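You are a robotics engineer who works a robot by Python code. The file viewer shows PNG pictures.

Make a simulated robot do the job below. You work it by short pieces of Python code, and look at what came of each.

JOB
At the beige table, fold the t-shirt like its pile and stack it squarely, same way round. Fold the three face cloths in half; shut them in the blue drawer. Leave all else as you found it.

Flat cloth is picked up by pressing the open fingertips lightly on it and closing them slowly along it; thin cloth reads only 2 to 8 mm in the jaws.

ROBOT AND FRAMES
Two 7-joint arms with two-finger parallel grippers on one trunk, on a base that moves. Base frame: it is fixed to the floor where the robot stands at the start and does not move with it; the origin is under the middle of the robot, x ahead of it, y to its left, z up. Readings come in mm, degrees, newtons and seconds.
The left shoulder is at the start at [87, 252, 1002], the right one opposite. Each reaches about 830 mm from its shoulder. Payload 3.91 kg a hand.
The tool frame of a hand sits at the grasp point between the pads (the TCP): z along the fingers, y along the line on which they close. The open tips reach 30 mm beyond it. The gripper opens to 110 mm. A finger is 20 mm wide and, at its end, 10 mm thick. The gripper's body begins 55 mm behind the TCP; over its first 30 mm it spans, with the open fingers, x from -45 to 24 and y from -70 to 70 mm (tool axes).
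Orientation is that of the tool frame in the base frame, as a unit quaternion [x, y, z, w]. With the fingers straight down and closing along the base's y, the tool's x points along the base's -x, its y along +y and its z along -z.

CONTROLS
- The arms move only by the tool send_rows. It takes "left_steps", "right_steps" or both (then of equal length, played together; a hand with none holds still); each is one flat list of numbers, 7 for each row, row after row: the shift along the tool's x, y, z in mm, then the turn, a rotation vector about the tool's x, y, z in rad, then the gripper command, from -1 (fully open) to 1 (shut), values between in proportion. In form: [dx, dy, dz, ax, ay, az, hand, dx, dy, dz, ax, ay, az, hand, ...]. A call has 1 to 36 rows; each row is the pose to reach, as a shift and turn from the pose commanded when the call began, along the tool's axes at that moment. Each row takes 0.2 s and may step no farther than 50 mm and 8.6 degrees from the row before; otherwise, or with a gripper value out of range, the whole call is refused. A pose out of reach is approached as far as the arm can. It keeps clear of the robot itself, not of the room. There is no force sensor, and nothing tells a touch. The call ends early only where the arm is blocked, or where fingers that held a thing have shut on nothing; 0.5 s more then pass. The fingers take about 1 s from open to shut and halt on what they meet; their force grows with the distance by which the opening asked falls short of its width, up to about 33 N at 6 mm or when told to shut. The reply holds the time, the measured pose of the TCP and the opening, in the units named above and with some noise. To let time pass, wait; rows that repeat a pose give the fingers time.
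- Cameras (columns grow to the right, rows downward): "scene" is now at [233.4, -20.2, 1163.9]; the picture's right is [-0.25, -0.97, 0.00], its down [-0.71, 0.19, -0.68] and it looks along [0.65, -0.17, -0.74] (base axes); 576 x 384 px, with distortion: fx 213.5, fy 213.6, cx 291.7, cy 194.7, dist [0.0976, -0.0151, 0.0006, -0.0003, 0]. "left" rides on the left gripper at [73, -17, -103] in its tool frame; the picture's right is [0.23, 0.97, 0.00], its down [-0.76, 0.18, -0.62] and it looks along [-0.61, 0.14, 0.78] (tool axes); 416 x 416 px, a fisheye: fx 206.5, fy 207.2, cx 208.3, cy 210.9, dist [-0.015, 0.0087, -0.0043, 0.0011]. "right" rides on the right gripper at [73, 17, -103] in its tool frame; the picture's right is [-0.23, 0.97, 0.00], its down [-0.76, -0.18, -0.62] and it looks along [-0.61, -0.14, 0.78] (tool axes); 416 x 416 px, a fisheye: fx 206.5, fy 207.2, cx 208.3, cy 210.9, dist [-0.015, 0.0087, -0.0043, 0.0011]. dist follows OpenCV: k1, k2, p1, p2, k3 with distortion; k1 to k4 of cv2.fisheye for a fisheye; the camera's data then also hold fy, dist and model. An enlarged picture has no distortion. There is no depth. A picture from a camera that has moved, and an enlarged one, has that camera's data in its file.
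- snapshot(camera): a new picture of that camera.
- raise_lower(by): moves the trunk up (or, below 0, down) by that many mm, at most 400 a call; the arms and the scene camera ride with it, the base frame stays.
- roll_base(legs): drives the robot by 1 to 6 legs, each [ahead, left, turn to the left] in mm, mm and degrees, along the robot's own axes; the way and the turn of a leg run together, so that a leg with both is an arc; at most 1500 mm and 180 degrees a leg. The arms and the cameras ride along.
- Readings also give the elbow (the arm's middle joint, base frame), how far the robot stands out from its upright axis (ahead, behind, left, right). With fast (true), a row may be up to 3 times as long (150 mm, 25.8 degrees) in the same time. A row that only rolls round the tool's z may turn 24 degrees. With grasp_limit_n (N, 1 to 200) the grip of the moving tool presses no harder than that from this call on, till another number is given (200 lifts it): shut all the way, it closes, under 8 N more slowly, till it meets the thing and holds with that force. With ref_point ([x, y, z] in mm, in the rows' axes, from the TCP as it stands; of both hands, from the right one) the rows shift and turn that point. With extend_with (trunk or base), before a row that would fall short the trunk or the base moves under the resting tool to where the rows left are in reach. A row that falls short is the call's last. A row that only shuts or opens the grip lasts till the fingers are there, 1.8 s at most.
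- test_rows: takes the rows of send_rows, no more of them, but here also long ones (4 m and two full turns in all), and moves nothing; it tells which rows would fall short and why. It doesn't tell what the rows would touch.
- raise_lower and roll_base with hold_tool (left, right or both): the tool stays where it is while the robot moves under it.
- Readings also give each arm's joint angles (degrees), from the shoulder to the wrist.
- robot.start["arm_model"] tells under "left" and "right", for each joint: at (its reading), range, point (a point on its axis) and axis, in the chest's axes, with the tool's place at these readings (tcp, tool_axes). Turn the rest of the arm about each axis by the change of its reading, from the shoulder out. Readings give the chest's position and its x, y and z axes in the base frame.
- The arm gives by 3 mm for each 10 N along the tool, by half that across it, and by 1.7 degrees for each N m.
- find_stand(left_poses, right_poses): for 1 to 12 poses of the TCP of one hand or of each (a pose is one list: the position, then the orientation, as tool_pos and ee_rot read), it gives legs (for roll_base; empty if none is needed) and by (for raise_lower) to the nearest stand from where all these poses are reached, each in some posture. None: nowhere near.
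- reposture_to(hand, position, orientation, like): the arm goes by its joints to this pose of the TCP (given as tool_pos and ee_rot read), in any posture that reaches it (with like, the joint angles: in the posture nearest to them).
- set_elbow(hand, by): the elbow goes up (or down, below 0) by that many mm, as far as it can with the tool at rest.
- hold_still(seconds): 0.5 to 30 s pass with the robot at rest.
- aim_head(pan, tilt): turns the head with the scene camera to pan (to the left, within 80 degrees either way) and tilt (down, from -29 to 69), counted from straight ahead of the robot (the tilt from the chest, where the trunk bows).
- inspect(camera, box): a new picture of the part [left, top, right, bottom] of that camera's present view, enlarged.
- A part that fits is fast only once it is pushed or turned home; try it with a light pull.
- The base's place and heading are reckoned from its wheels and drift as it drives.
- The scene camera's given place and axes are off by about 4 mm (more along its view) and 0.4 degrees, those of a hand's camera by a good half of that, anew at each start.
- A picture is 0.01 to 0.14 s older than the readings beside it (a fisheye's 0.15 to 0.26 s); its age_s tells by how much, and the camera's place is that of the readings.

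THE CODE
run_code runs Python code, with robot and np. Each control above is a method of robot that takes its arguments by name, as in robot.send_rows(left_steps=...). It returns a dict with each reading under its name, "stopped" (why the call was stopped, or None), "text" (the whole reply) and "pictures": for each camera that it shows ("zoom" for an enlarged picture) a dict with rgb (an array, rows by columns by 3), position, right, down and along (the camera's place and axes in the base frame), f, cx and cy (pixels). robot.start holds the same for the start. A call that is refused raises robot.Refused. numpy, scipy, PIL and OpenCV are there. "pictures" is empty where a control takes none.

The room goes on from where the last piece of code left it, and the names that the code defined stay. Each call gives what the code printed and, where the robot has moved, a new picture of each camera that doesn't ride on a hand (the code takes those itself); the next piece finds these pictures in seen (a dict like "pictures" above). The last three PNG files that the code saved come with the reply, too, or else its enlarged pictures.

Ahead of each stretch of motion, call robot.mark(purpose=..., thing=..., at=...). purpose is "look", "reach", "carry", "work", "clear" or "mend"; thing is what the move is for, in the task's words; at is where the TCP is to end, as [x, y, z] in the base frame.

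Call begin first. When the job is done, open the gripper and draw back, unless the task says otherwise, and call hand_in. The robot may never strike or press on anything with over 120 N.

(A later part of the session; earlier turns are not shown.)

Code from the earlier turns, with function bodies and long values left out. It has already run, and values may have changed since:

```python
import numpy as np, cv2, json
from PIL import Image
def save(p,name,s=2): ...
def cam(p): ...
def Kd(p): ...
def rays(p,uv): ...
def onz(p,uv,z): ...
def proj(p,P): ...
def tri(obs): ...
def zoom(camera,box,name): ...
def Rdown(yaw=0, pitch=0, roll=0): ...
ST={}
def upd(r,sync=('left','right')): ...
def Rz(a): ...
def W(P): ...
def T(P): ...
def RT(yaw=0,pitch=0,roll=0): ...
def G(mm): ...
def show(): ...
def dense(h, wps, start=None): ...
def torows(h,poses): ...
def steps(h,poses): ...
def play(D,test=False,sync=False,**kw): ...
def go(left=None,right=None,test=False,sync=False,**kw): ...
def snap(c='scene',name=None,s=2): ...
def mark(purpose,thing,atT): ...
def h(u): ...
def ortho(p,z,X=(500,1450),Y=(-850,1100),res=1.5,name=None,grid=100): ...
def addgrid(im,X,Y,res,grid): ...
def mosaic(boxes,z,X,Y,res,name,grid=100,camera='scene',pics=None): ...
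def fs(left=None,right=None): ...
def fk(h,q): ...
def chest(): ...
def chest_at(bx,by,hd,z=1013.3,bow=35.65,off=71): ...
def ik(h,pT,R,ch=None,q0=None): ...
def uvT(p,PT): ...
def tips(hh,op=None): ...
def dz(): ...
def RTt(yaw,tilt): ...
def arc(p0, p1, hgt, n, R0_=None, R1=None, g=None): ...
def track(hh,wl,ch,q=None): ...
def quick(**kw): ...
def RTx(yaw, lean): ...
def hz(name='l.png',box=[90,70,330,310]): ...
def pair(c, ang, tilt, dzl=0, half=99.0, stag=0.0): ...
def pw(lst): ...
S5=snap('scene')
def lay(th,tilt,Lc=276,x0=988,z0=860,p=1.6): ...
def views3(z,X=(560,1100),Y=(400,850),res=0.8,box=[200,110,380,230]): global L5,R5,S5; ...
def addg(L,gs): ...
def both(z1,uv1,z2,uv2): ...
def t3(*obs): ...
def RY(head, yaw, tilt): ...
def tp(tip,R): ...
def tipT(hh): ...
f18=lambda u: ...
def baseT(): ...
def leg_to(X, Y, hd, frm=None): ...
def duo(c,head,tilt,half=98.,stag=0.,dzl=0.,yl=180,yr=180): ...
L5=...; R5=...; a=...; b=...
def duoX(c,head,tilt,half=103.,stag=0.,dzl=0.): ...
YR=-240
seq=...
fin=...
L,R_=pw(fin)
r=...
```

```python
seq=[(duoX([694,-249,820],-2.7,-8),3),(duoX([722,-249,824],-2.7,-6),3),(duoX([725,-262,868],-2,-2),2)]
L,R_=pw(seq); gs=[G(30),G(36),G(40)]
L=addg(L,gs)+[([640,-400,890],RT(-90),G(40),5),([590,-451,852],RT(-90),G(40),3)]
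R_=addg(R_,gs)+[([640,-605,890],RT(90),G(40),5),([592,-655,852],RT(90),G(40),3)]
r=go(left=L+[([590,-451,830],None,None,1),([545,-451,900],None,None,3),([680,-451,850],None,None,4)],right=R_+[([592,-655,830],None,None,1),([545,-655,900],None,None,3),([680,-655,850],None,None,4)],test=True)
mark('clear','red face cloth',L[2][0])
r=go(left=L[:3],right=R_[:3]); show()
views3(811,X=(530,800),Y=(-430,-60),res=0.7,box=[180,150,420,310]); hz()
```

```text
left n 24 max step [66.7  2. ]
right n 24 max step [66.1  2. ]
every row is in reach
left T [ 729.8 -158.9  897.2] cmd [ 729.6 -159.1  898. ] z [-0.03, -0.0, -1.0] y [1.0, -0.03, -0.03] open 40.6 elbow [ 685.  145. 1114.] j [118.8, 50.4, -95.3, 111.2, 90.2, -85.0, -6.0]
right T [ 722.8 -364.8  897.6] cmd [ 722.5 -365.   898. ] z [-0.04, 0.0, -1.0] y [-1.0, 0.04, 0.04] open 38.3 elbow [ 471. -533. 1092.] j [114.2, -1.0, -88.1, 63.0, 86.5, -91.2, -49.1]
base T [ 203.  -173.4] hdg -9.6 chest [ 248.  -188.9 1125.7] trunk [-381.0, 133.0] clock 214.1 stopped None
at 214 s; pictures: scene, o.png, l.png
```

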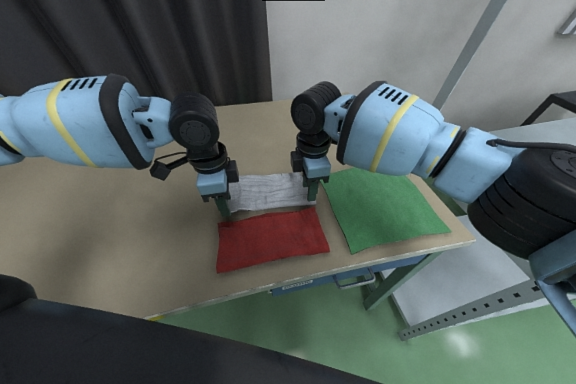

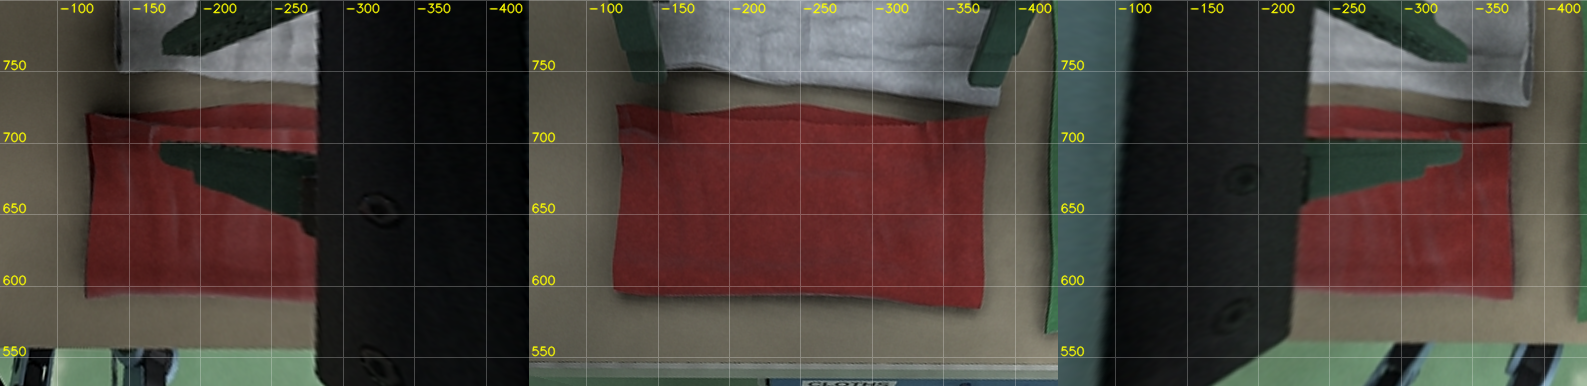

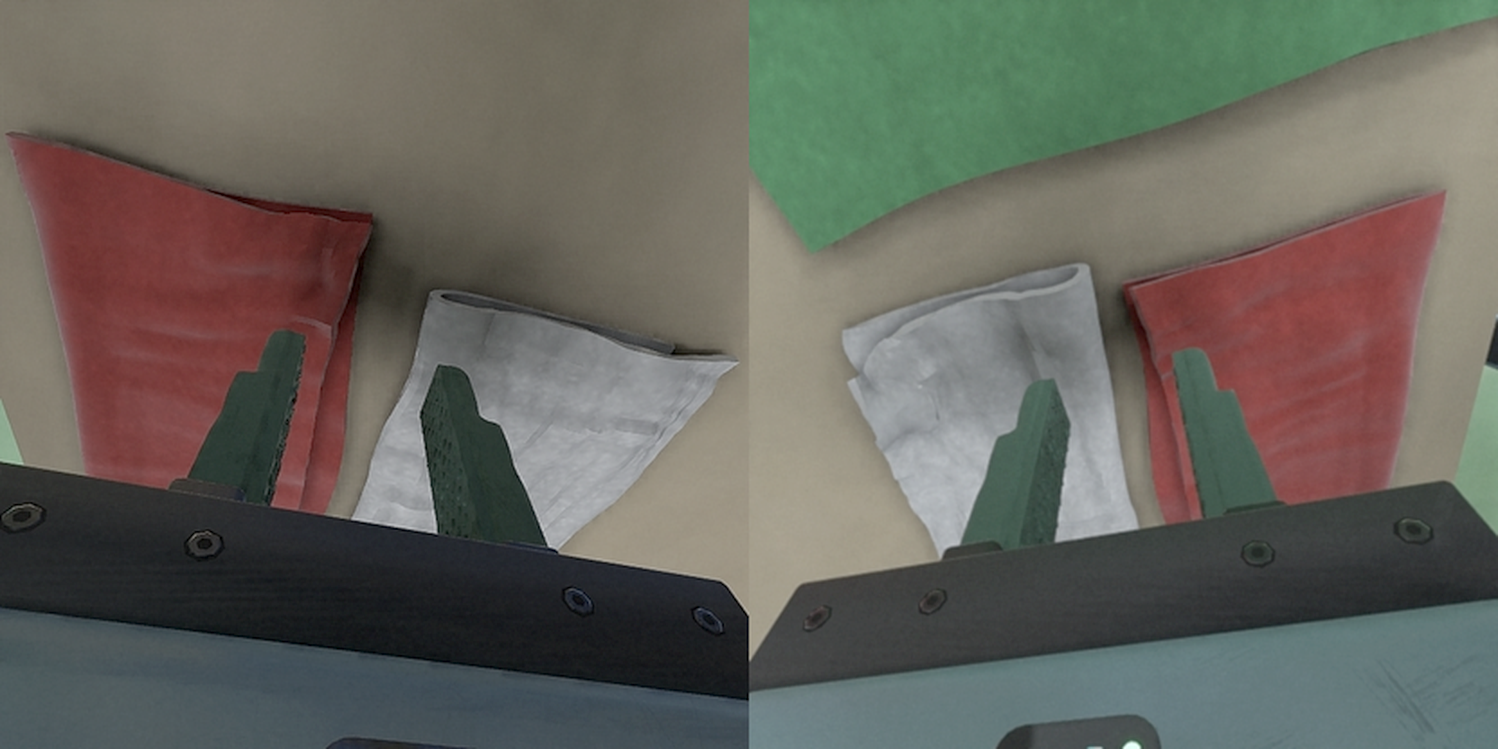

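```python
POST=np.array([438.,-805.])
def postgap(p,R,q0=None,ch=None):
    q,e,el=ik('right',p,R,ch,q0); c,A=ch if ch else chest(); pts=T(c+fk('right',q)[2]@A.T); segs=[pts[1],pts[3],pts[5]]
    d=min(np.linalg.norm(np.linspace(segs[i][:2],segs[i+1][:2],30)-POST,axis=1).min() for i in range(2)); return q,e,el.round(),round(d)
q=None
for p in([640,-605,890],[592,-655,852],[592,-655,830],[560,-645,900],[530,-635,935],[680,-635,850]):
    q,e,el,d=postgap(p,RT(90),q); print(p,e,el,d)
L=[([645,-390,895],RT(-90),G(40),6),([590,-451,852],RT(-90),G(40),3)]
R_=[([645,-595,895],RT(90),G(40),6),([594,-655,852],RT(90),G(40),3)]
```

```text
[640, -605, 890] 0.0 [ 346. -698. 1090.] 130
[592, -655, 852] 0.0 [ 294. -726. 1076.] 110
[592, -655, 830] 0.0 [ 295. -724. 1067.] 111
[560, -645, 900] 0.0 [ 266. -739. 1096.] 115
[530, -635, 935] 0.0 [ 243. -747. 1110.] 125
[680, -635, 850] 0.0 [ 375. -673. 1073.] 139
at 214 s; pictures: none, as the robot has not moved
```

```python
mark('reach','green face cloth, near corners',[592,-451,833])
r=go(left=L,right=R_); show()
L5=snap('left');R5=snap('right')
a=ortho(L5,805,(500,700),(-560,-360),0.4,grid=50); b=ortho(R5,805,(500,700),(-740,-540),0.4,grid=50)
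Image.fromarray(np.hstack([a,b])).save('l.png')
```

```text
Traceback (most recent call last):
  File "code81", line 3, in <module>
    r=go(left=L,right=R_); show()
  File "code6", line 64, in go
    return play(D,test=test,sync=sync,**kw)
  File "code6", line 50, in play
    s=steps(h,D[h]); assert kw.get('fast') or (s[0]<=49.9 and s[1]<=8.55),(h,s)
                            ^^^^^^^^^^^^^^^^^^^^^^^^^^^^^^^^^^^^^^^^^^^^^
AssertionError: ('left', (np.float64(49.9650900736352), np.float64(0.47139255365071414)))
at 214 s; pictures: none, as the robot has not moved
```

```python
L=[([645,-390,895],RT(-90),G(40),7),([590,-451,852],RT(-90),G(40),3)]
R_=[([645,-595,895],RT(90),G(40),7),([594,-655,852],RT(90),G(40),3)]
r=go(left=L,right=R_); show()
L5=snap('left');R5=snap('right')
a=ortho(L5,805,(500,700),(-560,-360),0.4,grid=50); b=ortho(R5,805,(500,700),(-740,-540),0.4,grid=50)
Image.fromarray(np.hstack([a,b])).save('l.png')
```

```text
left T [ 590.  -450.9  852.1] cmd [ 590. -451.  852.] z [-0.0, 0.0, -1.0] y [1.0, -0.0, -0.0] open 40.6 elbow [ 649. -151. 1082.] j [112.9, -2.8, -96.3, 78.0, 86.0, -82.9, 16.5]
right T [ 594.5 -654.7  852.2] cmd [ 594. -655.  852.] z [-0.0, -0.0, -1.0] y [-1.0, -0.0, 0.0] open 38.3 elbow [ 296. -725. 1077.] j [109.4, 44.4, -89.3, 88.4, 83.5, -84.4, -71.2]
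base T [ 203.  -173.4] hdg -9.6 chest [ 247.8 -188.6 1126.6] trunk [-381.0, 133.0] clock 216.7 stopped None
at 217 s; pictures: scene, l.png
```

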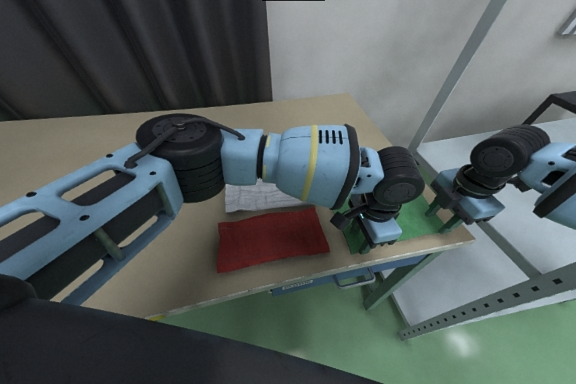

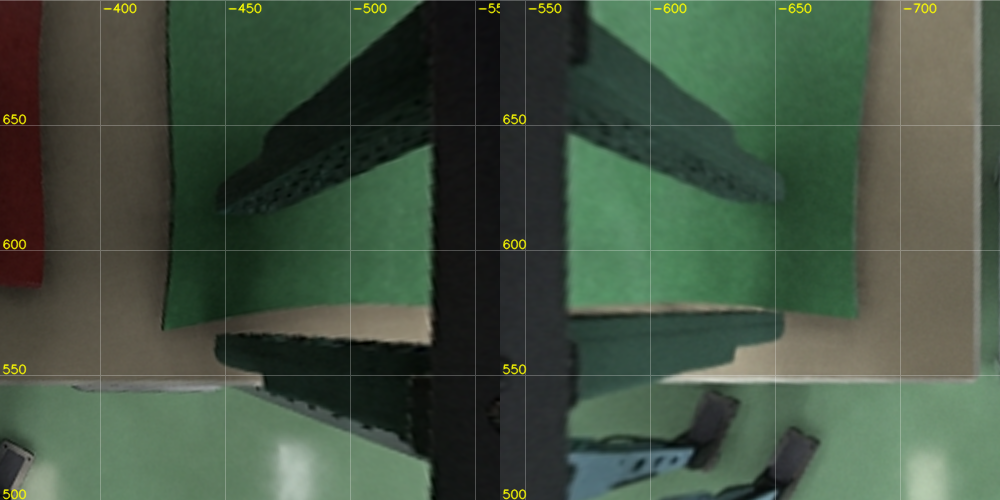

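```python
r=go(left=[([589,-452,841],None,None,1),([589,-452,832],None,None,2)],right=[([591,-655,841],None,None,1),([591,-655,830.5],None,None,2)]); print(dz())
r=go(left=[([590,-452,832],None,1,8),(None,None,1,1)],right=[([592,-655,830.5],None,1,8),(None,None,1,1)]); print(dz(),r['stopped'])
hz(box=[130,90,290,250])
seq=[(duoX([588,-553,818],0.5,0,half=101.5),2),(duoX([555,-542,865],0.5,-5,half=101.5),3),(duoX([530,-530,903],0.5,-10,half=101.5),3)]
fin=[(duoX([582,-530,897],0,-10),2),(duoX([637,-530,868],0,-8),3),(duoX([672,-530,835],0,-6),3),(duoX([682,-530,820],0,-6),2),(duoX([725,-530,825],0,-4),2)]
L,R_=pw(seq+fin); r=go(left=L,right=R_,test=True)
```

```text
{'left': ([587.1, -451.9, 835.6], [-1.9, 0.1, 3.6], 39.8), 'right': ([591.6, -655.2, 834.0], [0.6, -0.2, 3.5], 37.8)}
{'left': ([593.2, -452.0, 835.6], [3.2, 0.0, 3.6], 4.6), 'right': ([594.4, -654.9, 834.1], [2.4, 0.1, 3.6], 4.6)} None
left n 20 max step [31.9  1.7]
right n 20 max step [31.   1.7]
every row is in reach
at 222 s; pictures: scene, l.png
```

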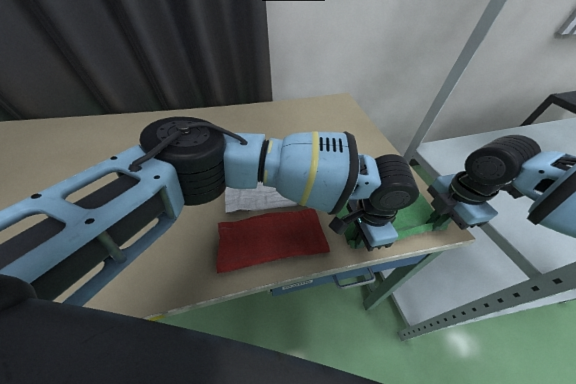

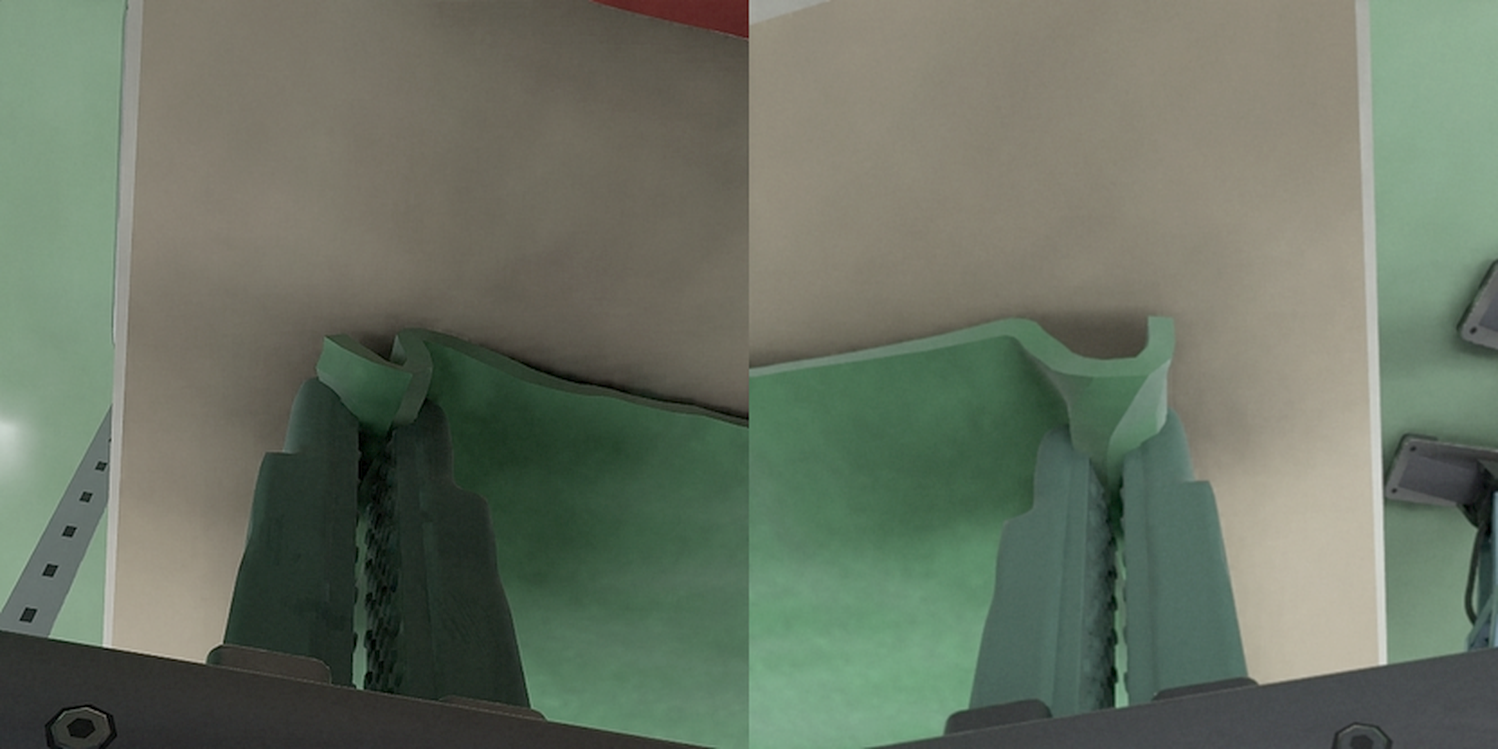

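```python
L,R_=pw(seq); mark('work','green face cloth: fold in half',L[-1][0])
r=go(left=L,right=R_); print(dz(),r['stopped'])
views3(806,X=(500,850),Y=(-720,-350),res=0.7,box=[280,140,490,280])
```

```text
{'left': ([534.8, -428.3, 932.4], [0.5, 0.2, -0.1], 4.3), 'right': ([535.9, -631.8, 933.4], [-0.2, -0.3, 0.9], 4.3)} None
at 224 s; pictures: scene, l.png, o.png
```

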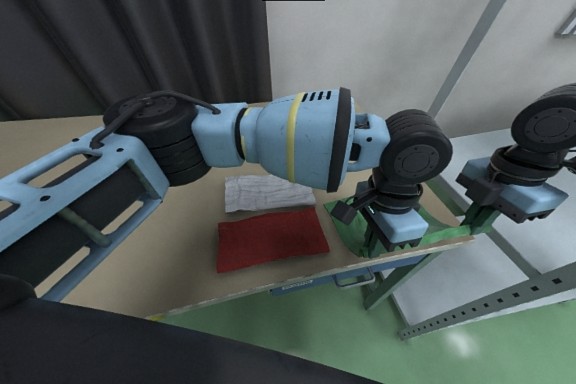

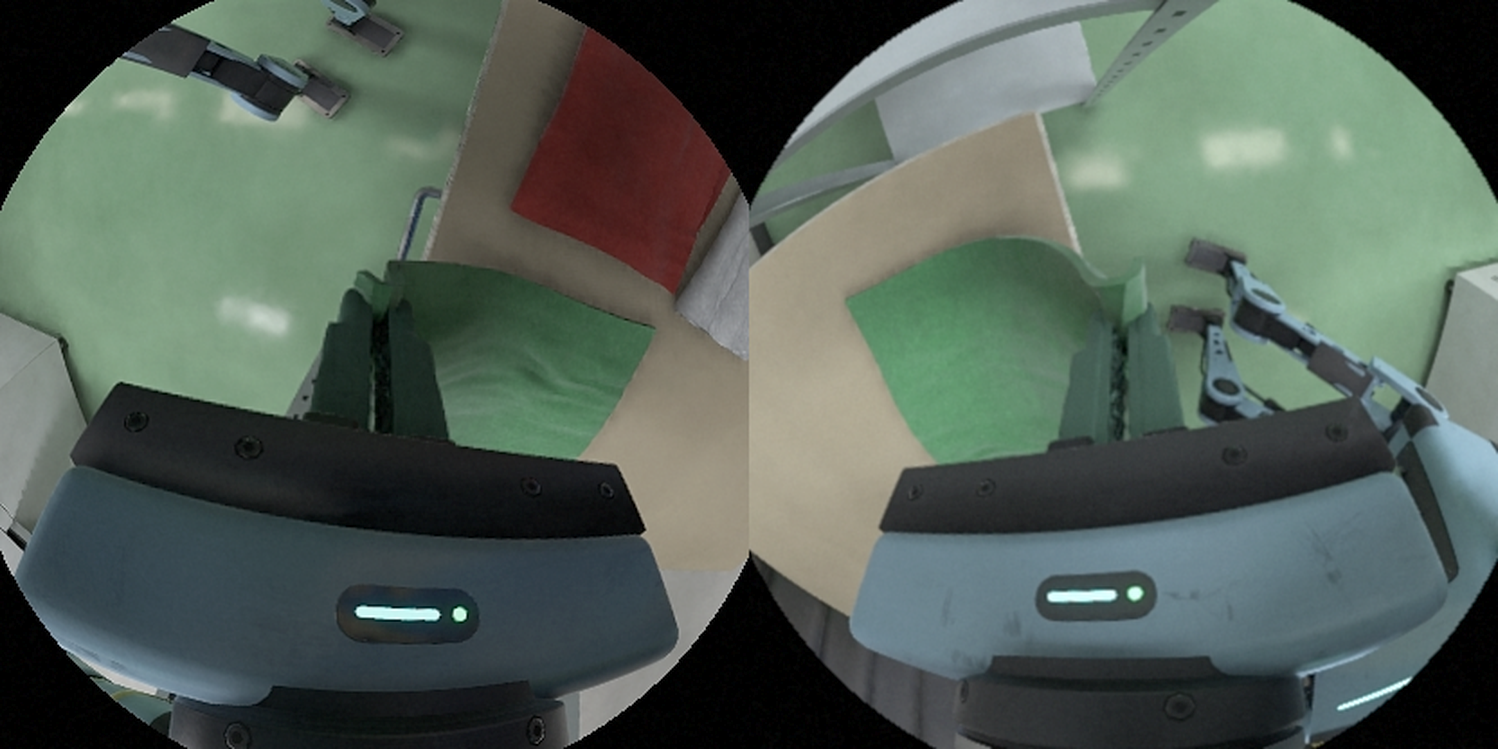

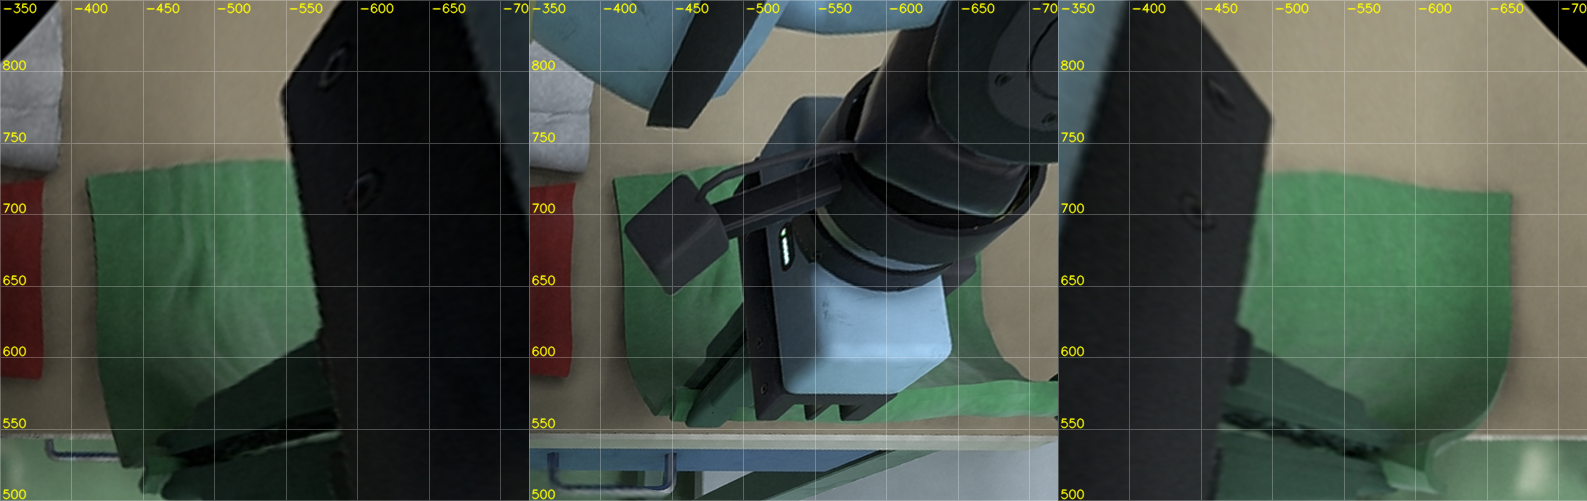

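```python
fin=[(duoX([582,-533,897],0,-10,half=101.5),2),(duoX([638,-537,868],-1,-8,half=101.5),3),(duoX([674,-539,835],-2,-7,half=101.5),3),(duoX([685,-539,820],-2.2,-6,half=101.5),2)]
rel=[(duoX([699,-539,820],-2.2,-6,half=101.5),3),(duoX([727,-539,824],-2.2,-4,half=101.5),3),(duoX([715,-530,880],-2,-2,half=101.5),3)]
L,R_=pw(fin); L2,R2_=pw(rel); gs=[G(30),G(36),G(44)]
r=go(left=L+addg(L2,gs),right=R_+addg(R2_,gs),test=True)
if 'every row' in r['text']:
    r=go(left=L,right=R_); print(dz(),r['stopped'])
    mark('clear','green face cloth',L2[-1][0])
    r=go(left=addg(L2,gs),right=addg(R2_,gs)); show()
    views3(811,X=(530,800),Y=(-720,-350),res=0.7,box=[280,140,490,280]); hz()
```

```text
left n 19 max step [28.3  0.7]
right n 19 max step [27.7  0.7]
every row is in reach
{'left': ([693.1, -437.6, 849.7], [1.1, 0.1, -0.1], 4.3), 'right': ([684.9, -639.8, 849.7], [0.6, 0.7, -0.1], 4.3)} None
left T [ 720.  -428.3  910. ] cmd [ 719.6 -428.6  910. ] z [-0.04, 0.0, -1.0] y [1.0, -0.03, -0.04] open 44.3 elbow [ 666. -126. 1110.] j [117.4, 2.5, -91.4, 61.4, 91.8, -88.3, -7.7]
right T [ 713.1 -632.   909.7] cmd [ 712.5 -631.5  910. ] z [-0.03, -0.0, -1.0] y [-1.0, 0.04, 0.03] open 44.2 elbow [ 411. -640. 1106.] j [116.6, 20.0, -89.4, 52.5, 88.7, -90.9, -80.6]
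base T [ 202.9 -173.5] hdg -9.6 chest [ 247.7 -189.3 1126.5] trunk [-381.0, 133.0] clock 228.9 stopped None
at 229 s; pictures: scene, o.png, l.png
```

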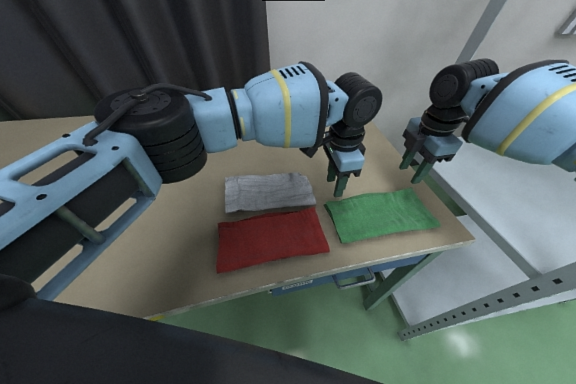

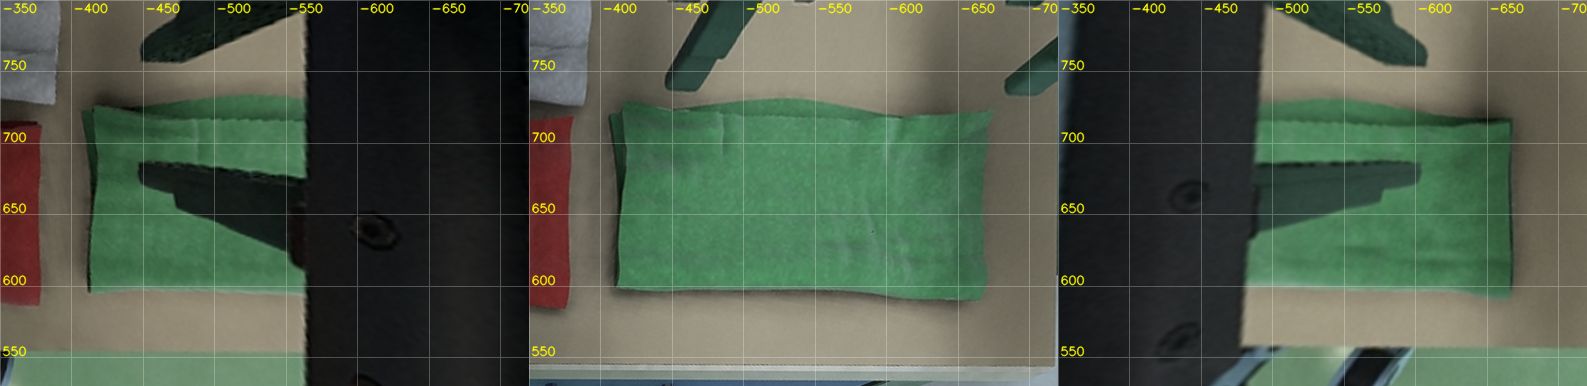

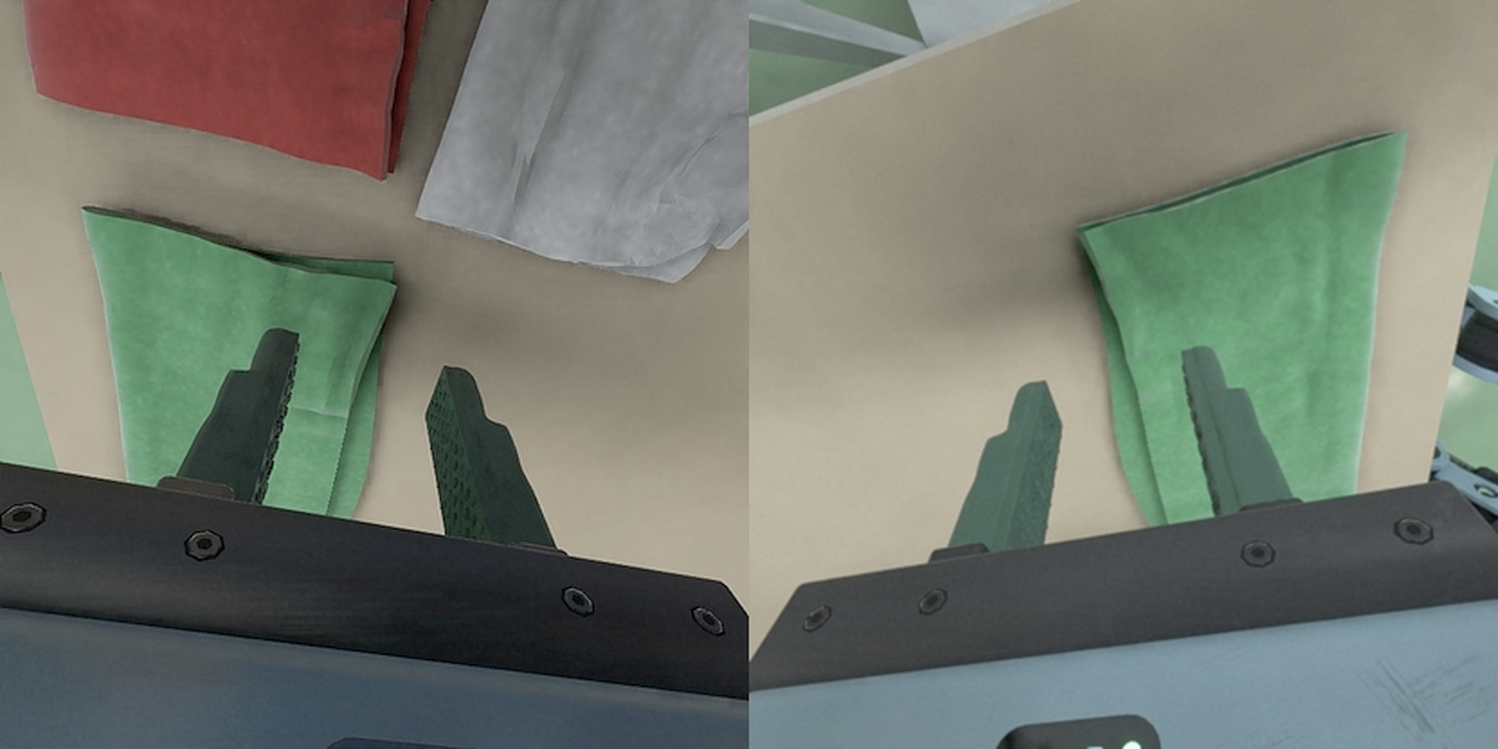

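```python
Zh=zoom('scene',[260,245,440,305],'z1.png')
print('cabinet corner?',T(onz(S5,[(575,300)],0)[0]))
pl=robot.snapshot(camera='right')['pictures']['right']; save(pl,'r.png')
RH=RTt(90,68)
R_=[([590,-625,925],RTt(90,10),G(44),3),([470,-560,895],RTt(90,35),G(44),4),([430,-475,800],RTt(90,60),G(44),4),([462,-445,730],RH,G(44),3)]
go(right=R_+[([521,-445,707],RH,None,3),([240,-445,707],RH,None,10)],test=True)
q=None
for p,R in[(w[0],w[1]) for w in R_]+[([521,-445,707],RH),([380,-445,707],RH),([240,-445,707],RH)]:
    q,e,el,d=postgap(p,R,q); print(p,q.round(),e,el,d)
```

```text
cabinet corner? [  417.9 -1738.4     0. ]
right n 27 max step [60.4  6.3]
right hand would fall short: row 8, 9, 10, 11, 12, 13, 14, 15 (row 8: joint 4 at its end (1 is at the shoulder); short by 32.0 mm and 6.0 degrees; another posture of the arm reaches the last pose; with extend_with the robot looks for a place from which the rows are in reach)
[590, -625, 925] [115.  50. -86. 102.  83. -83. -63.] 0.0 [ 270. -738. 1105.] 124
[470, -560, 895] [ 69.  71. -52. 143.  51. -70. -46.] 5.3 [ 116. -744. 1028.] 237
[430, -475, 800] [ -4.  34. -17. 143.   2. -40. -73.] 7.3 [ -37. -530.  865.] 370
[462, -445, 730] [ -3.  22. -22. 127.  -7. -22. -76.] 0.0 [ -20. -469.  836.] 391
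[521, -445, 707] [  8.  18. -26. 116.  -6. -23. -77.] 0.0 [  38. -469.  807.] 372
[380, -445, 707] [-18.  25. -16. 126. -15.  -7. -70.] 0.0 [ -85. -456.  887.] 429
[240, -445, 707] [ -27.   58.  -38.  125. -108.  -42.   32.] 0.0 [ -91. -610.  988.] 474
at 229 s; pictures: scene, z1.png, r.png
```

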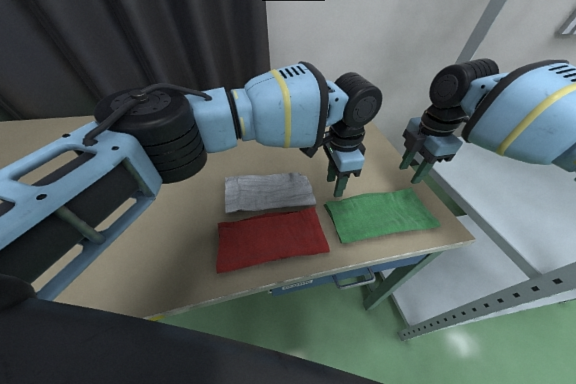

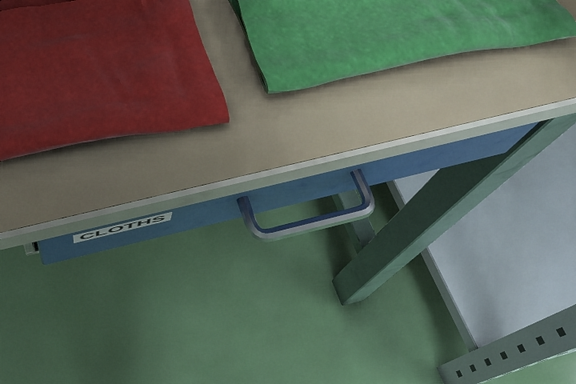

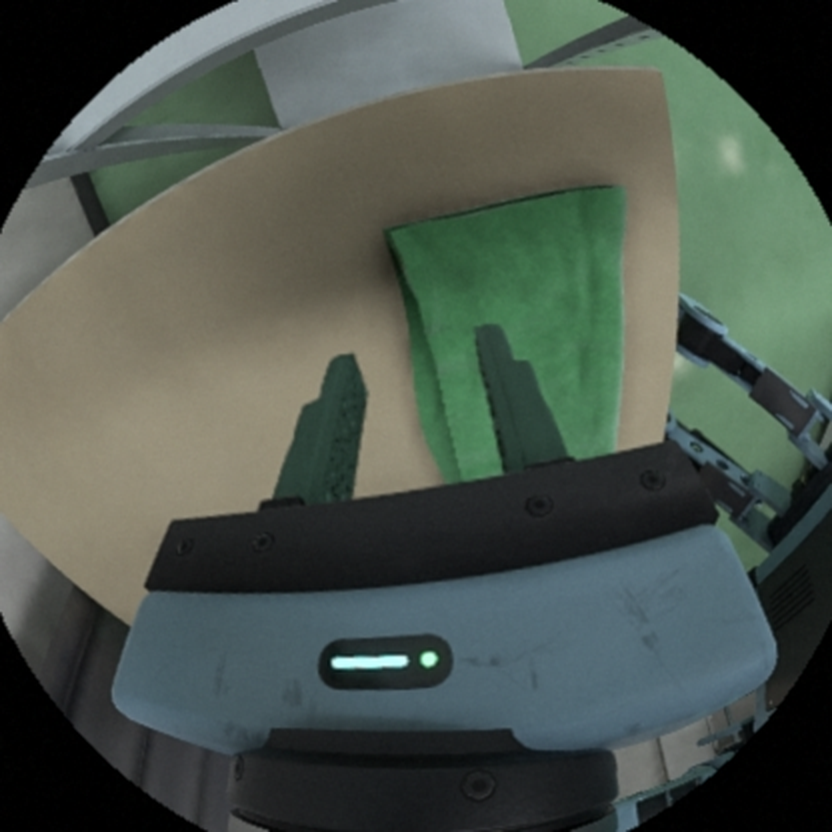

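```python
RH=RTt(90,62)
R_=[([590,-625,925],RTt(90,3),G(42),3),([475,-595,875],RTt(90,8),G(40),4),([445,-525,775],RTt(90,28),G(38),4),([462,-455,736],RTt(90,56),G(36),4),([478,-445,731],RH,G(36),1)]
go(right=R_+[([515,-445,712],RH,None,3),([235,-445,712],RH,None,10)],test=True)
q=None
for p,R in[(w[0],w[1]) for w in R_]+[([515,-445,712],RH),([380,-445,712],RH),([240,-445,712],RH)]:
    q,e,el,d=postgap(p,R,q); print(p,q.round(),e,el,d)
```

```text
right n 29 max step [55.7  7. ]
every row is in reach
[590, -625, 925] [117.  46. -88.  97.  87. -88. -64.] 0.0 [ 290. -731. 1110.] 121
[475, -595, 875] [110.  64. -90. 126.  77. -79. -52.] 0.0 [ 187. -756. 1091.] 173
[445, -525, 775] [ 86.  65. -96. 139.  29. -62. -29.] 0.0 [ 157. -746. 1025.] 249
[462, -455, 736] [ 63.  55. -97. 132. -29. -60.  -4.] 0.0 [ 154. -707.  938.] 294
[478, -445, 731] [ 61.  52. -97. 128. -38. -59.   0.] 0.0 [ 161. -696.  921.] 294
[515, -445, 712] [ 63.  47. -95. 121. -35. -56.   1.] 0.0 [ 187. -685.  910.] 276
[380, -445, 712] [  51.   60. -103.  131.  -57.  -61.    9.] 0.0 [ 101. -700.  935.] 351
[240, -445, 712] [  39.   69. -115.  130.  -83.  -70.   22.] 0.0 [  40. -701.  970.] 407
at 229 s; pictures: scene
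```

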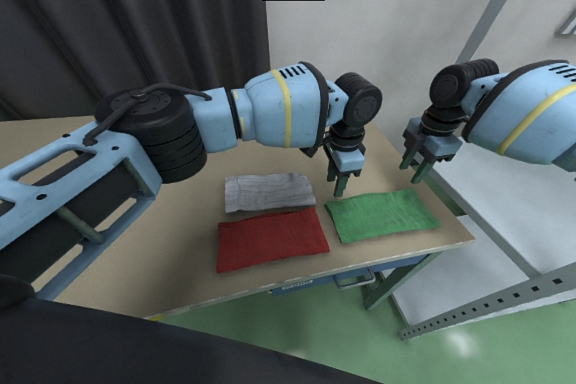

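```python
R_=[([590,-625,922],RTt(90,3),G(42),4),([475,-595,875],RTt(90,8),G(40),4),([445,-525,775],RTt(90,28),G(38),4),([462,-455,736],RTt(90,56),G(36),4),([478,-445,731],RH,G(36),2)]
mark('reach','blue drawer handle',[515,-445,712])
r=go(right=R_); show()
R6=snap('right','r.png'); Zh2=zoom('scene',[290,245,410,325],'z1.png')
```

```text
left T [ 720.  -428.2  909.9] cmd [ 719.6 -428.6  910. ] z [-0.04, 0.0, -1.0] y [1.0, -0.03, -0.04] open 44.3 elbow [ 666. -126. 1109.] j [117.5, 2.5, -91.4, 61.4, 91.9, -88.4, -7.7]
right T [ 478.  -445.1  731. ] cmd [ 478. -445.  731.] z [0.88, 0.0, -0.47] y [-0.47, 0.0, -0.88] open 35.2 elbow [ 166. -697.  924.] j [62.7, 51.7, -98.5, 128.2, -37.4, -59.4, 1.1]
base T [ 202.9 -173.5] hdg -9.6 chest [ 247.6 -189.3 1125.6] trunk [-381.0, 133.0] clock 232.8 stopped None
at 233 s; pictures: scene, r.png, z1.png
```

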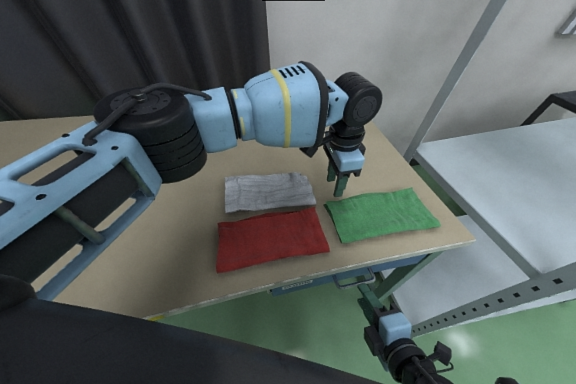

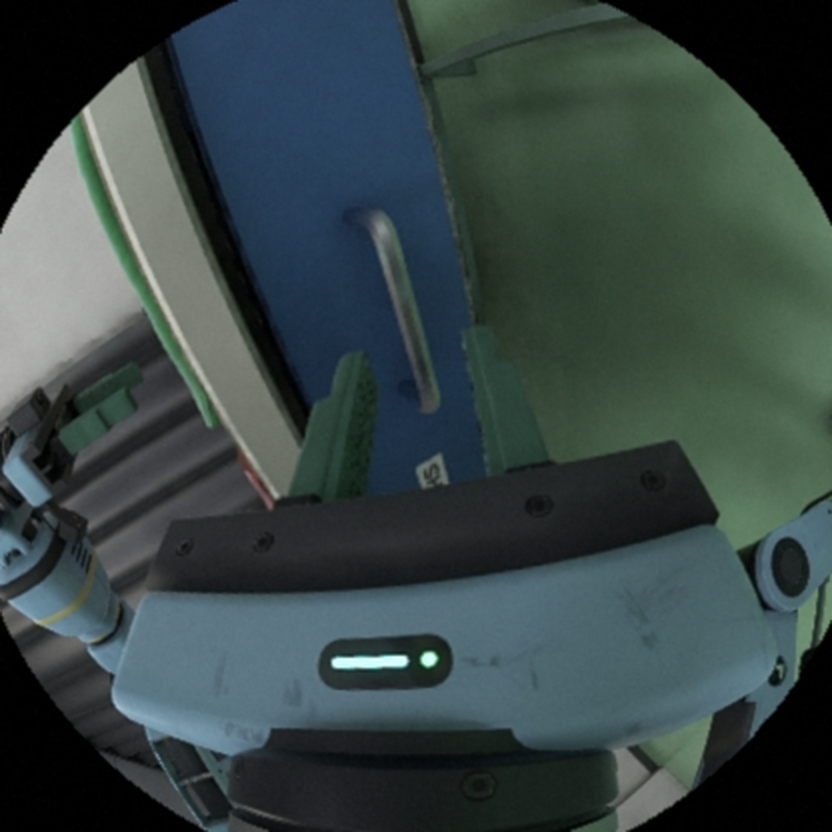

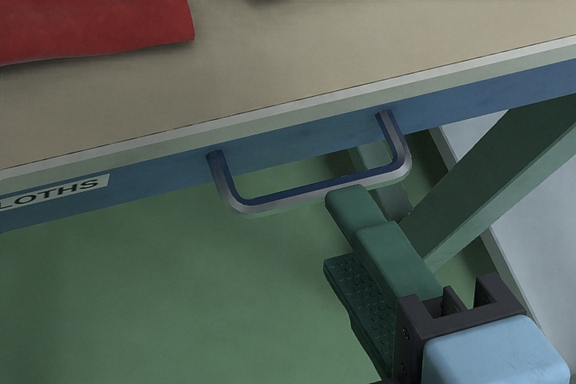

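```python
print('root L',t3((Zh2,(213,155)),(R6,h((405,388)))),'root R',t3((Zh2,(383,115)),(R6,h((352,216)))))
print('bend L',t3((Zh2,(238,207)),(R6,h((430,407)))),'bend R',t3((Zh2,(404,168)),(R6,h((379,218)))))
# bar as the crossing of two planes
def plane(p,a,b):
    d=T(rays(p,[a,b])); n=np.cross(d[0],d[1]); n/=np.linalg.norm(n); return n,n@T(p['position'])
def cross2(p1,p2,y):
    A=np.array([p1[0][[0,2]],p2[0][[0,2]]]); b=np.array([p1[1]-p1[0][1]*y,p2[1]-p2[0][1]*y]); return np.linalg.solve(A,b)
p1=plane(Zh2,(255,206),(388,174)); p2=plane(R6,h((390,250)),h((428,385)))
print([cross2(p1,p2,y) for y in(-410,-445,-480)])
# drawer front's top and bottom edges at x=568
for uv in[(215,170),(270,330),(440,170),(470,290)]:
    d=T(rays(R6,[h(uv)])[0]); o=T(R6['position']); print(uv,o+d*(568-o[0])/d[0])
```

```text
root L ([562.9, -394.2, 705.5], [1.4, 1.4]) root R ([560.6, -492.6, 707.2], [0.4, 0.4])
bend L ([534.0, -397.2, 705.2], [1.0, 1.0]) bend R ([532.0, -491.7, 705.6], [1.0, 1.0])
[array([531.7, 704.8]), array([531.2, 705.3]), array([530.6, 705.9])]
(215, 170) [ 568.  -534.9  756.3]
(270, 330) [ 568.  -456.1  759.6]
(440, 170) [ 568.  -501.8  654.1]
(470, 290) [ 568.  -432.3  651.5]
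at 233 s; pictures: none, as the robot has not moved
```

```python
r=go(right=[([516,-444,713],RH,G(34),3),(None,None,1,3),(None,None,1,1)]); print(dz(),r['stopped'])
if ST['right_opening']>4:
    mark('work','blue drawer: pull open',[316,-444,713])
    r=go(right=[([506,-444,713],None,None,2),([476,-444,713],None,None,2)]); print(dz(),r['stopped'])
    if not r['stopped'] and abs(dz()['right'][1][0])<8 and ST['right_opening']>4:
        r=go(right=[([316,-444,713],None,None,7)]); print(dz(),r['stopped'])
    R6=snap('right','r.png'); Zh2=zoom('scene',[230,230,470,384],'z1.png')
```

```text
{'left': ([720.0, -428.4, 910.1], [0.4, 0.2, 0.1], 44.3), 'right': ([515.0, -444.4, 710.4], [-1.0, -0.4, -2.6], 9.7)} None
{'left': ([720.5, -428.4, 909.5], [0.9, 0.2, -0.5], 44.3), 'right': ([481.4, -444.3, 710.1], [5.4, -0.3, -2.9], 9.7)} None
{'left': ([720.8, -428.7, 909.3], [1.2, -0.1, -0.7], 44.3), 'right': ([322.1, -443.5, 709.8], [6.1, 0.5, -3.2], 9.7)} None
at 238 s; pictures: scene, r.png, z1.png
```

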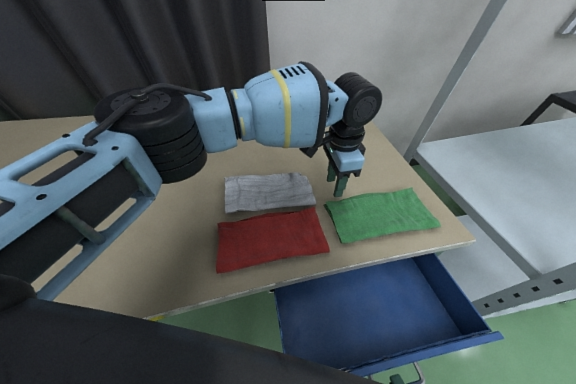

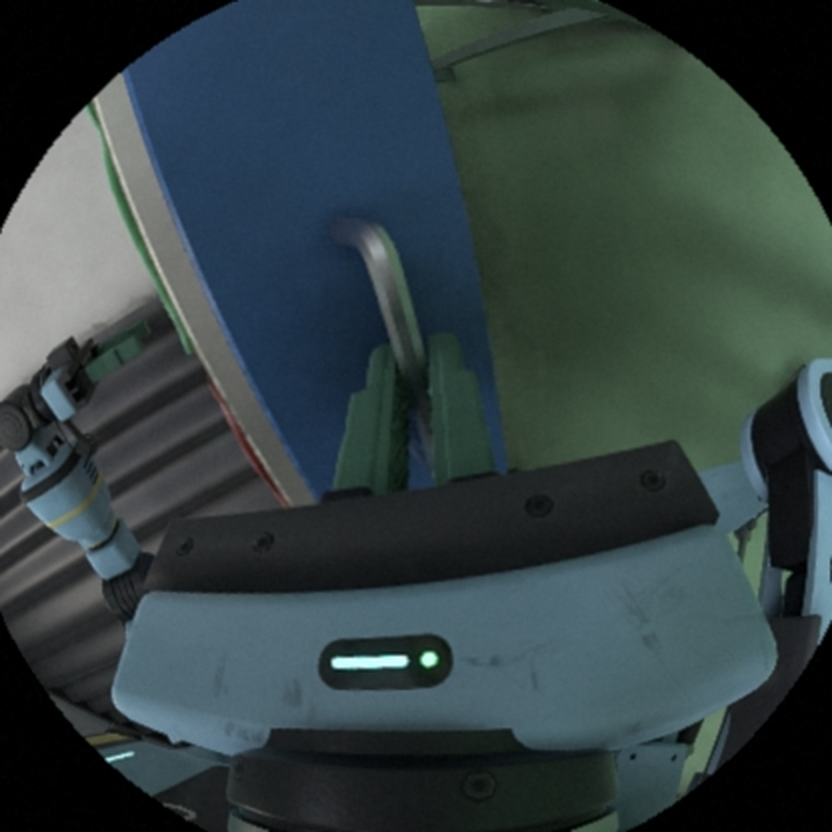

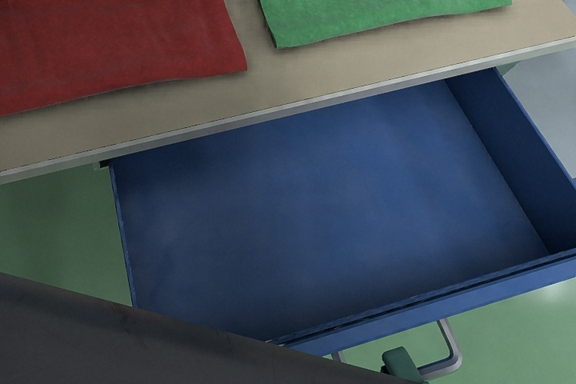

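```python
mark('work','blue drawer: pull open',[241,-444,711])
r=go(right=[([241,-444,711],None,None,5)]); print(dz(),r['stopped'])
Zh2=zoom('scene',[250,230,540,384],'z1.png')
S7=snap('scene')
Image.fromarray(np.hstack([ortho(S7,748,(250,650),(-720,-180),0.8,grid=50),ortho(S7,660,(250,650),(-720,-180),0.8,grid=50)])).save('o.png')
```

```text
{'left': ([720.6, -428.3, 909.2], [1.0, 0.2, -0.8], 44.3), 'right': ([248.0, -443.3, 709.7], [7.0, 0.7, -1.3], 9.7)} None
at 240 s; pictures: scene, z1.png, o.png
```

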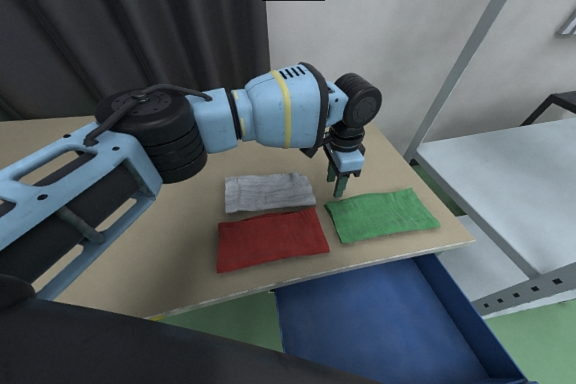

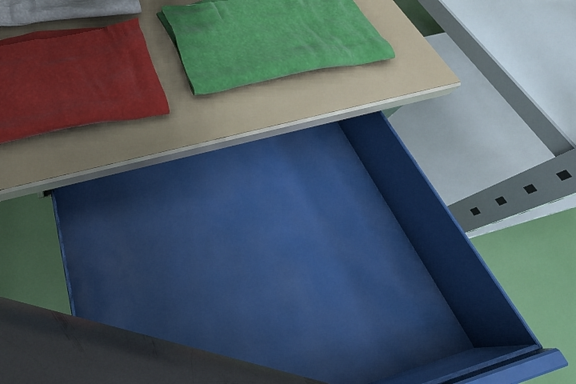

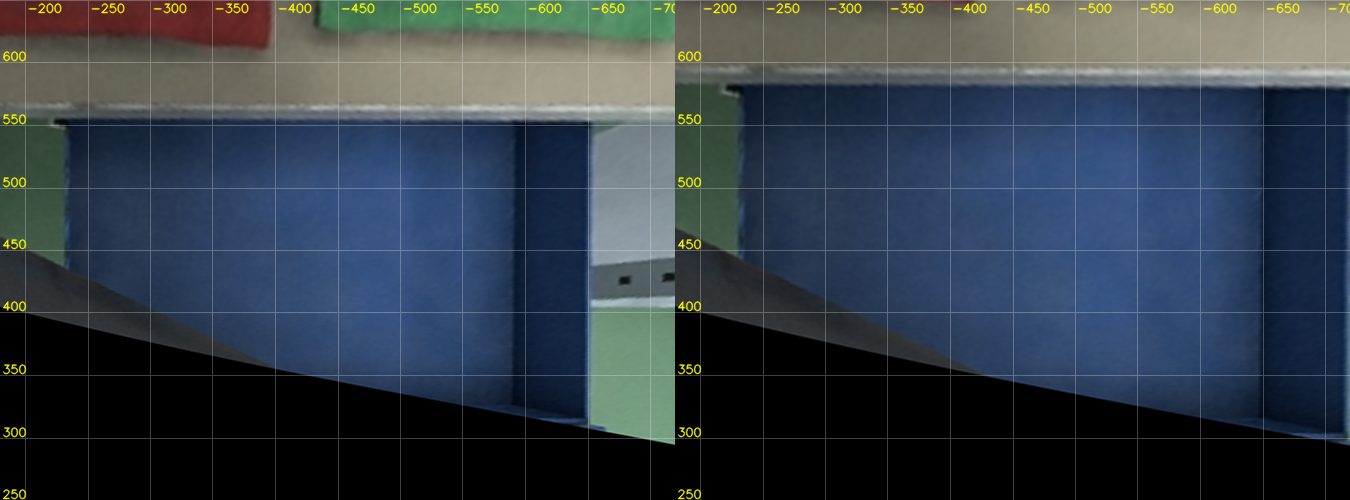

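```python
R_=[([247,-444,710],None,G(36),2),([208,-446,732],RTt(90,60),G(36),2),([215,-530,770],RTt(90,45),G(37),3),([270,-600,815],RTt(90,30),G(37),3),([420,-622,868],RTt(90,12),G(37),4),([565,-634,880],RTt(90,6),G(37),4),([603,-637,856],RTt(88,6),G(37),3)]
L=[(None,None,None,14),([640,-436,895],RTt(-90,3),G(38),4),([608,-440,856],RTt(-90,6),G(37),3)]
r=go(left=L,right=R_,test=True)
q=None
for p,R,_,_ in R_[1:]:
    q,e,el,d=postgap(p,R,q); print(p,q.round(),e,el,d)
if 'every row' in r['text']:
    mark('clear','blue drawer handle',[208,-446,732])
    r=go(right=R_[:2])
    mark('reach','folded green face cloth',[603,-637,838])
    L[0]=(None,None,None,10)
    r=go(left=L,right=R_[2:]); show()
    L5=snap('left');R5=snap('right')
    a=ortho(L5,809,(540,740),(-560,-360),0.4,grid=50); b=ortho(R5,809,(540,740),(-740,-540),0.4,grid=50)
    Image.fromarray(np.hstack([a,b])).save('l.png')
```

```text
left n 21 max step [27.   1.3]
right n 21 max step [43.  5.]
right hand would fall short: row 7, 8, 9, 10, 11, 12, 13, 14, 15, 16, 17, 18, 19, 20, 21 (row 7: joint 4 at its end (1 is at the shoulder); short by 16.0 mm and 2.0 degrees; another posture of the arm reaches the last pose; with extend_with the robot looks for a place from which the rows are in reach)
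[208, -446, 732] [  36.   73. -118.  133.  -87.  -72.   22.] 0.0 [  26. -706.  993.] 416
[215, -530, 770] [-23. 100. -48. 143. -74. -56.  30.] 8.4 [  51. -741. 1124.] 387
[270, -600, 815] [ 51. 111. -81. 143.  10. -15. -28.] 28.5 [  -8. -702. 1205.] 316
[420, -622, 868] [ 84.  77. -66. 134.  72. -78. -59.] 0.0 [ 100. -750. 1071.] 190
[565, -634, 880] [ 96.  50. -69. 103.  75. -91. -66.] 0.0 [ 255. -734. 1039.] 127
[603, -637, 856] [ 96.  44. -70.  94.  72. -89. -67.] 0.0 [ 286. -719. 1028.] 123
at 240 s; pictures: scene
```

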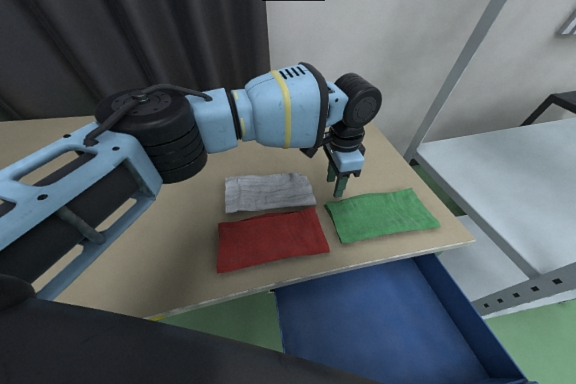

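```python
R_=[([247,-444,710],None,G(36),2),([208,-446,732],RTt(90,62),G(36),2),([235,-470,803],RTt(90,76),G(37),3),([335,-510,832],RTt(90,75),G(37),3),([445,-565,842],RTt(90,52),G(37),4),([535,-620,872],RTt(90,23),G(37),4),([603,-637,856],RTt(88,6),G(37),4)]
L=[(None,None,None,14),([640,-436,895],RTt(-90,3),G(38),4),([608,-440,856],RTt(-90,6),G(37),4)]
r=go(left=L,right=R_,test=True)
q=None
for p,R,_,_ in R_[1:]:
    q,e,el,d=postgap(p,R,q); print(p,q.round(),e,el,d)
if 'every row' in r['text']:
    mark('clear','blue drawer handle',[208,-446,732])
    r=go(right=R_[:2])
    mark('reach','folded green face cloth',[603,-637,838])
    L[0]=(None,None,None,10)
    r=go(left=L,right=R_[2:]); show()
    L5=snap('left');R5=snap('right')
    a=ortho(L5,809,(540,740),(-560,-360),0.4,grid=50); b=ortho(R5,809,(540,740),(-740,-540),0.4,grid=50)
    Image.fromarray(np.hstack([a,b])).save('l.png')
```

```text
left n 22 max step [27.2  1.3]
right n 22 max step [41.9  7.3]
right hand would fall short: row 10, 11, 12, 13, 14, 15, 16, 17, 18, 19, 20, 21, 22 (row 10: joint 4 at its end (1 is at the shoulder); short by 30.0 mm and 0.0 degrees; another posture of the arm reaches the last pose; with extend_with the robot looks for a place from which the rows are in reach)
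[208, -446, 732] [  36.   72. -118.  131.  -89.  -73.   23.] 0.0 [  26. -704.  990.] 416
[235, -470, 803] [  38.   80. -117.  137. -103.  -75.   29.] 0.0 [  19. -717. 1032.] 417
[335, -510, 832] [ -1.  83. -52. 143. -86. -53.  28.] 7.0 [   4. -715. 1055.] 404
[445, -565, 842] [ 16.  72. -22. 143.  16. -43. -42.] 6.5 [  25. -709. 1001.] 273
[535, -620, 872] [ 75.  59. -51. 121.  61. -80. -62.] 0.0 [ 179. -736. 1000.] 162
[603, -637, 856] [ 88.  41. -57.  94.  66. -96. -70.] 0.0 [ 287. -706.  994.] 131
at 240 s; pictures: scene
```

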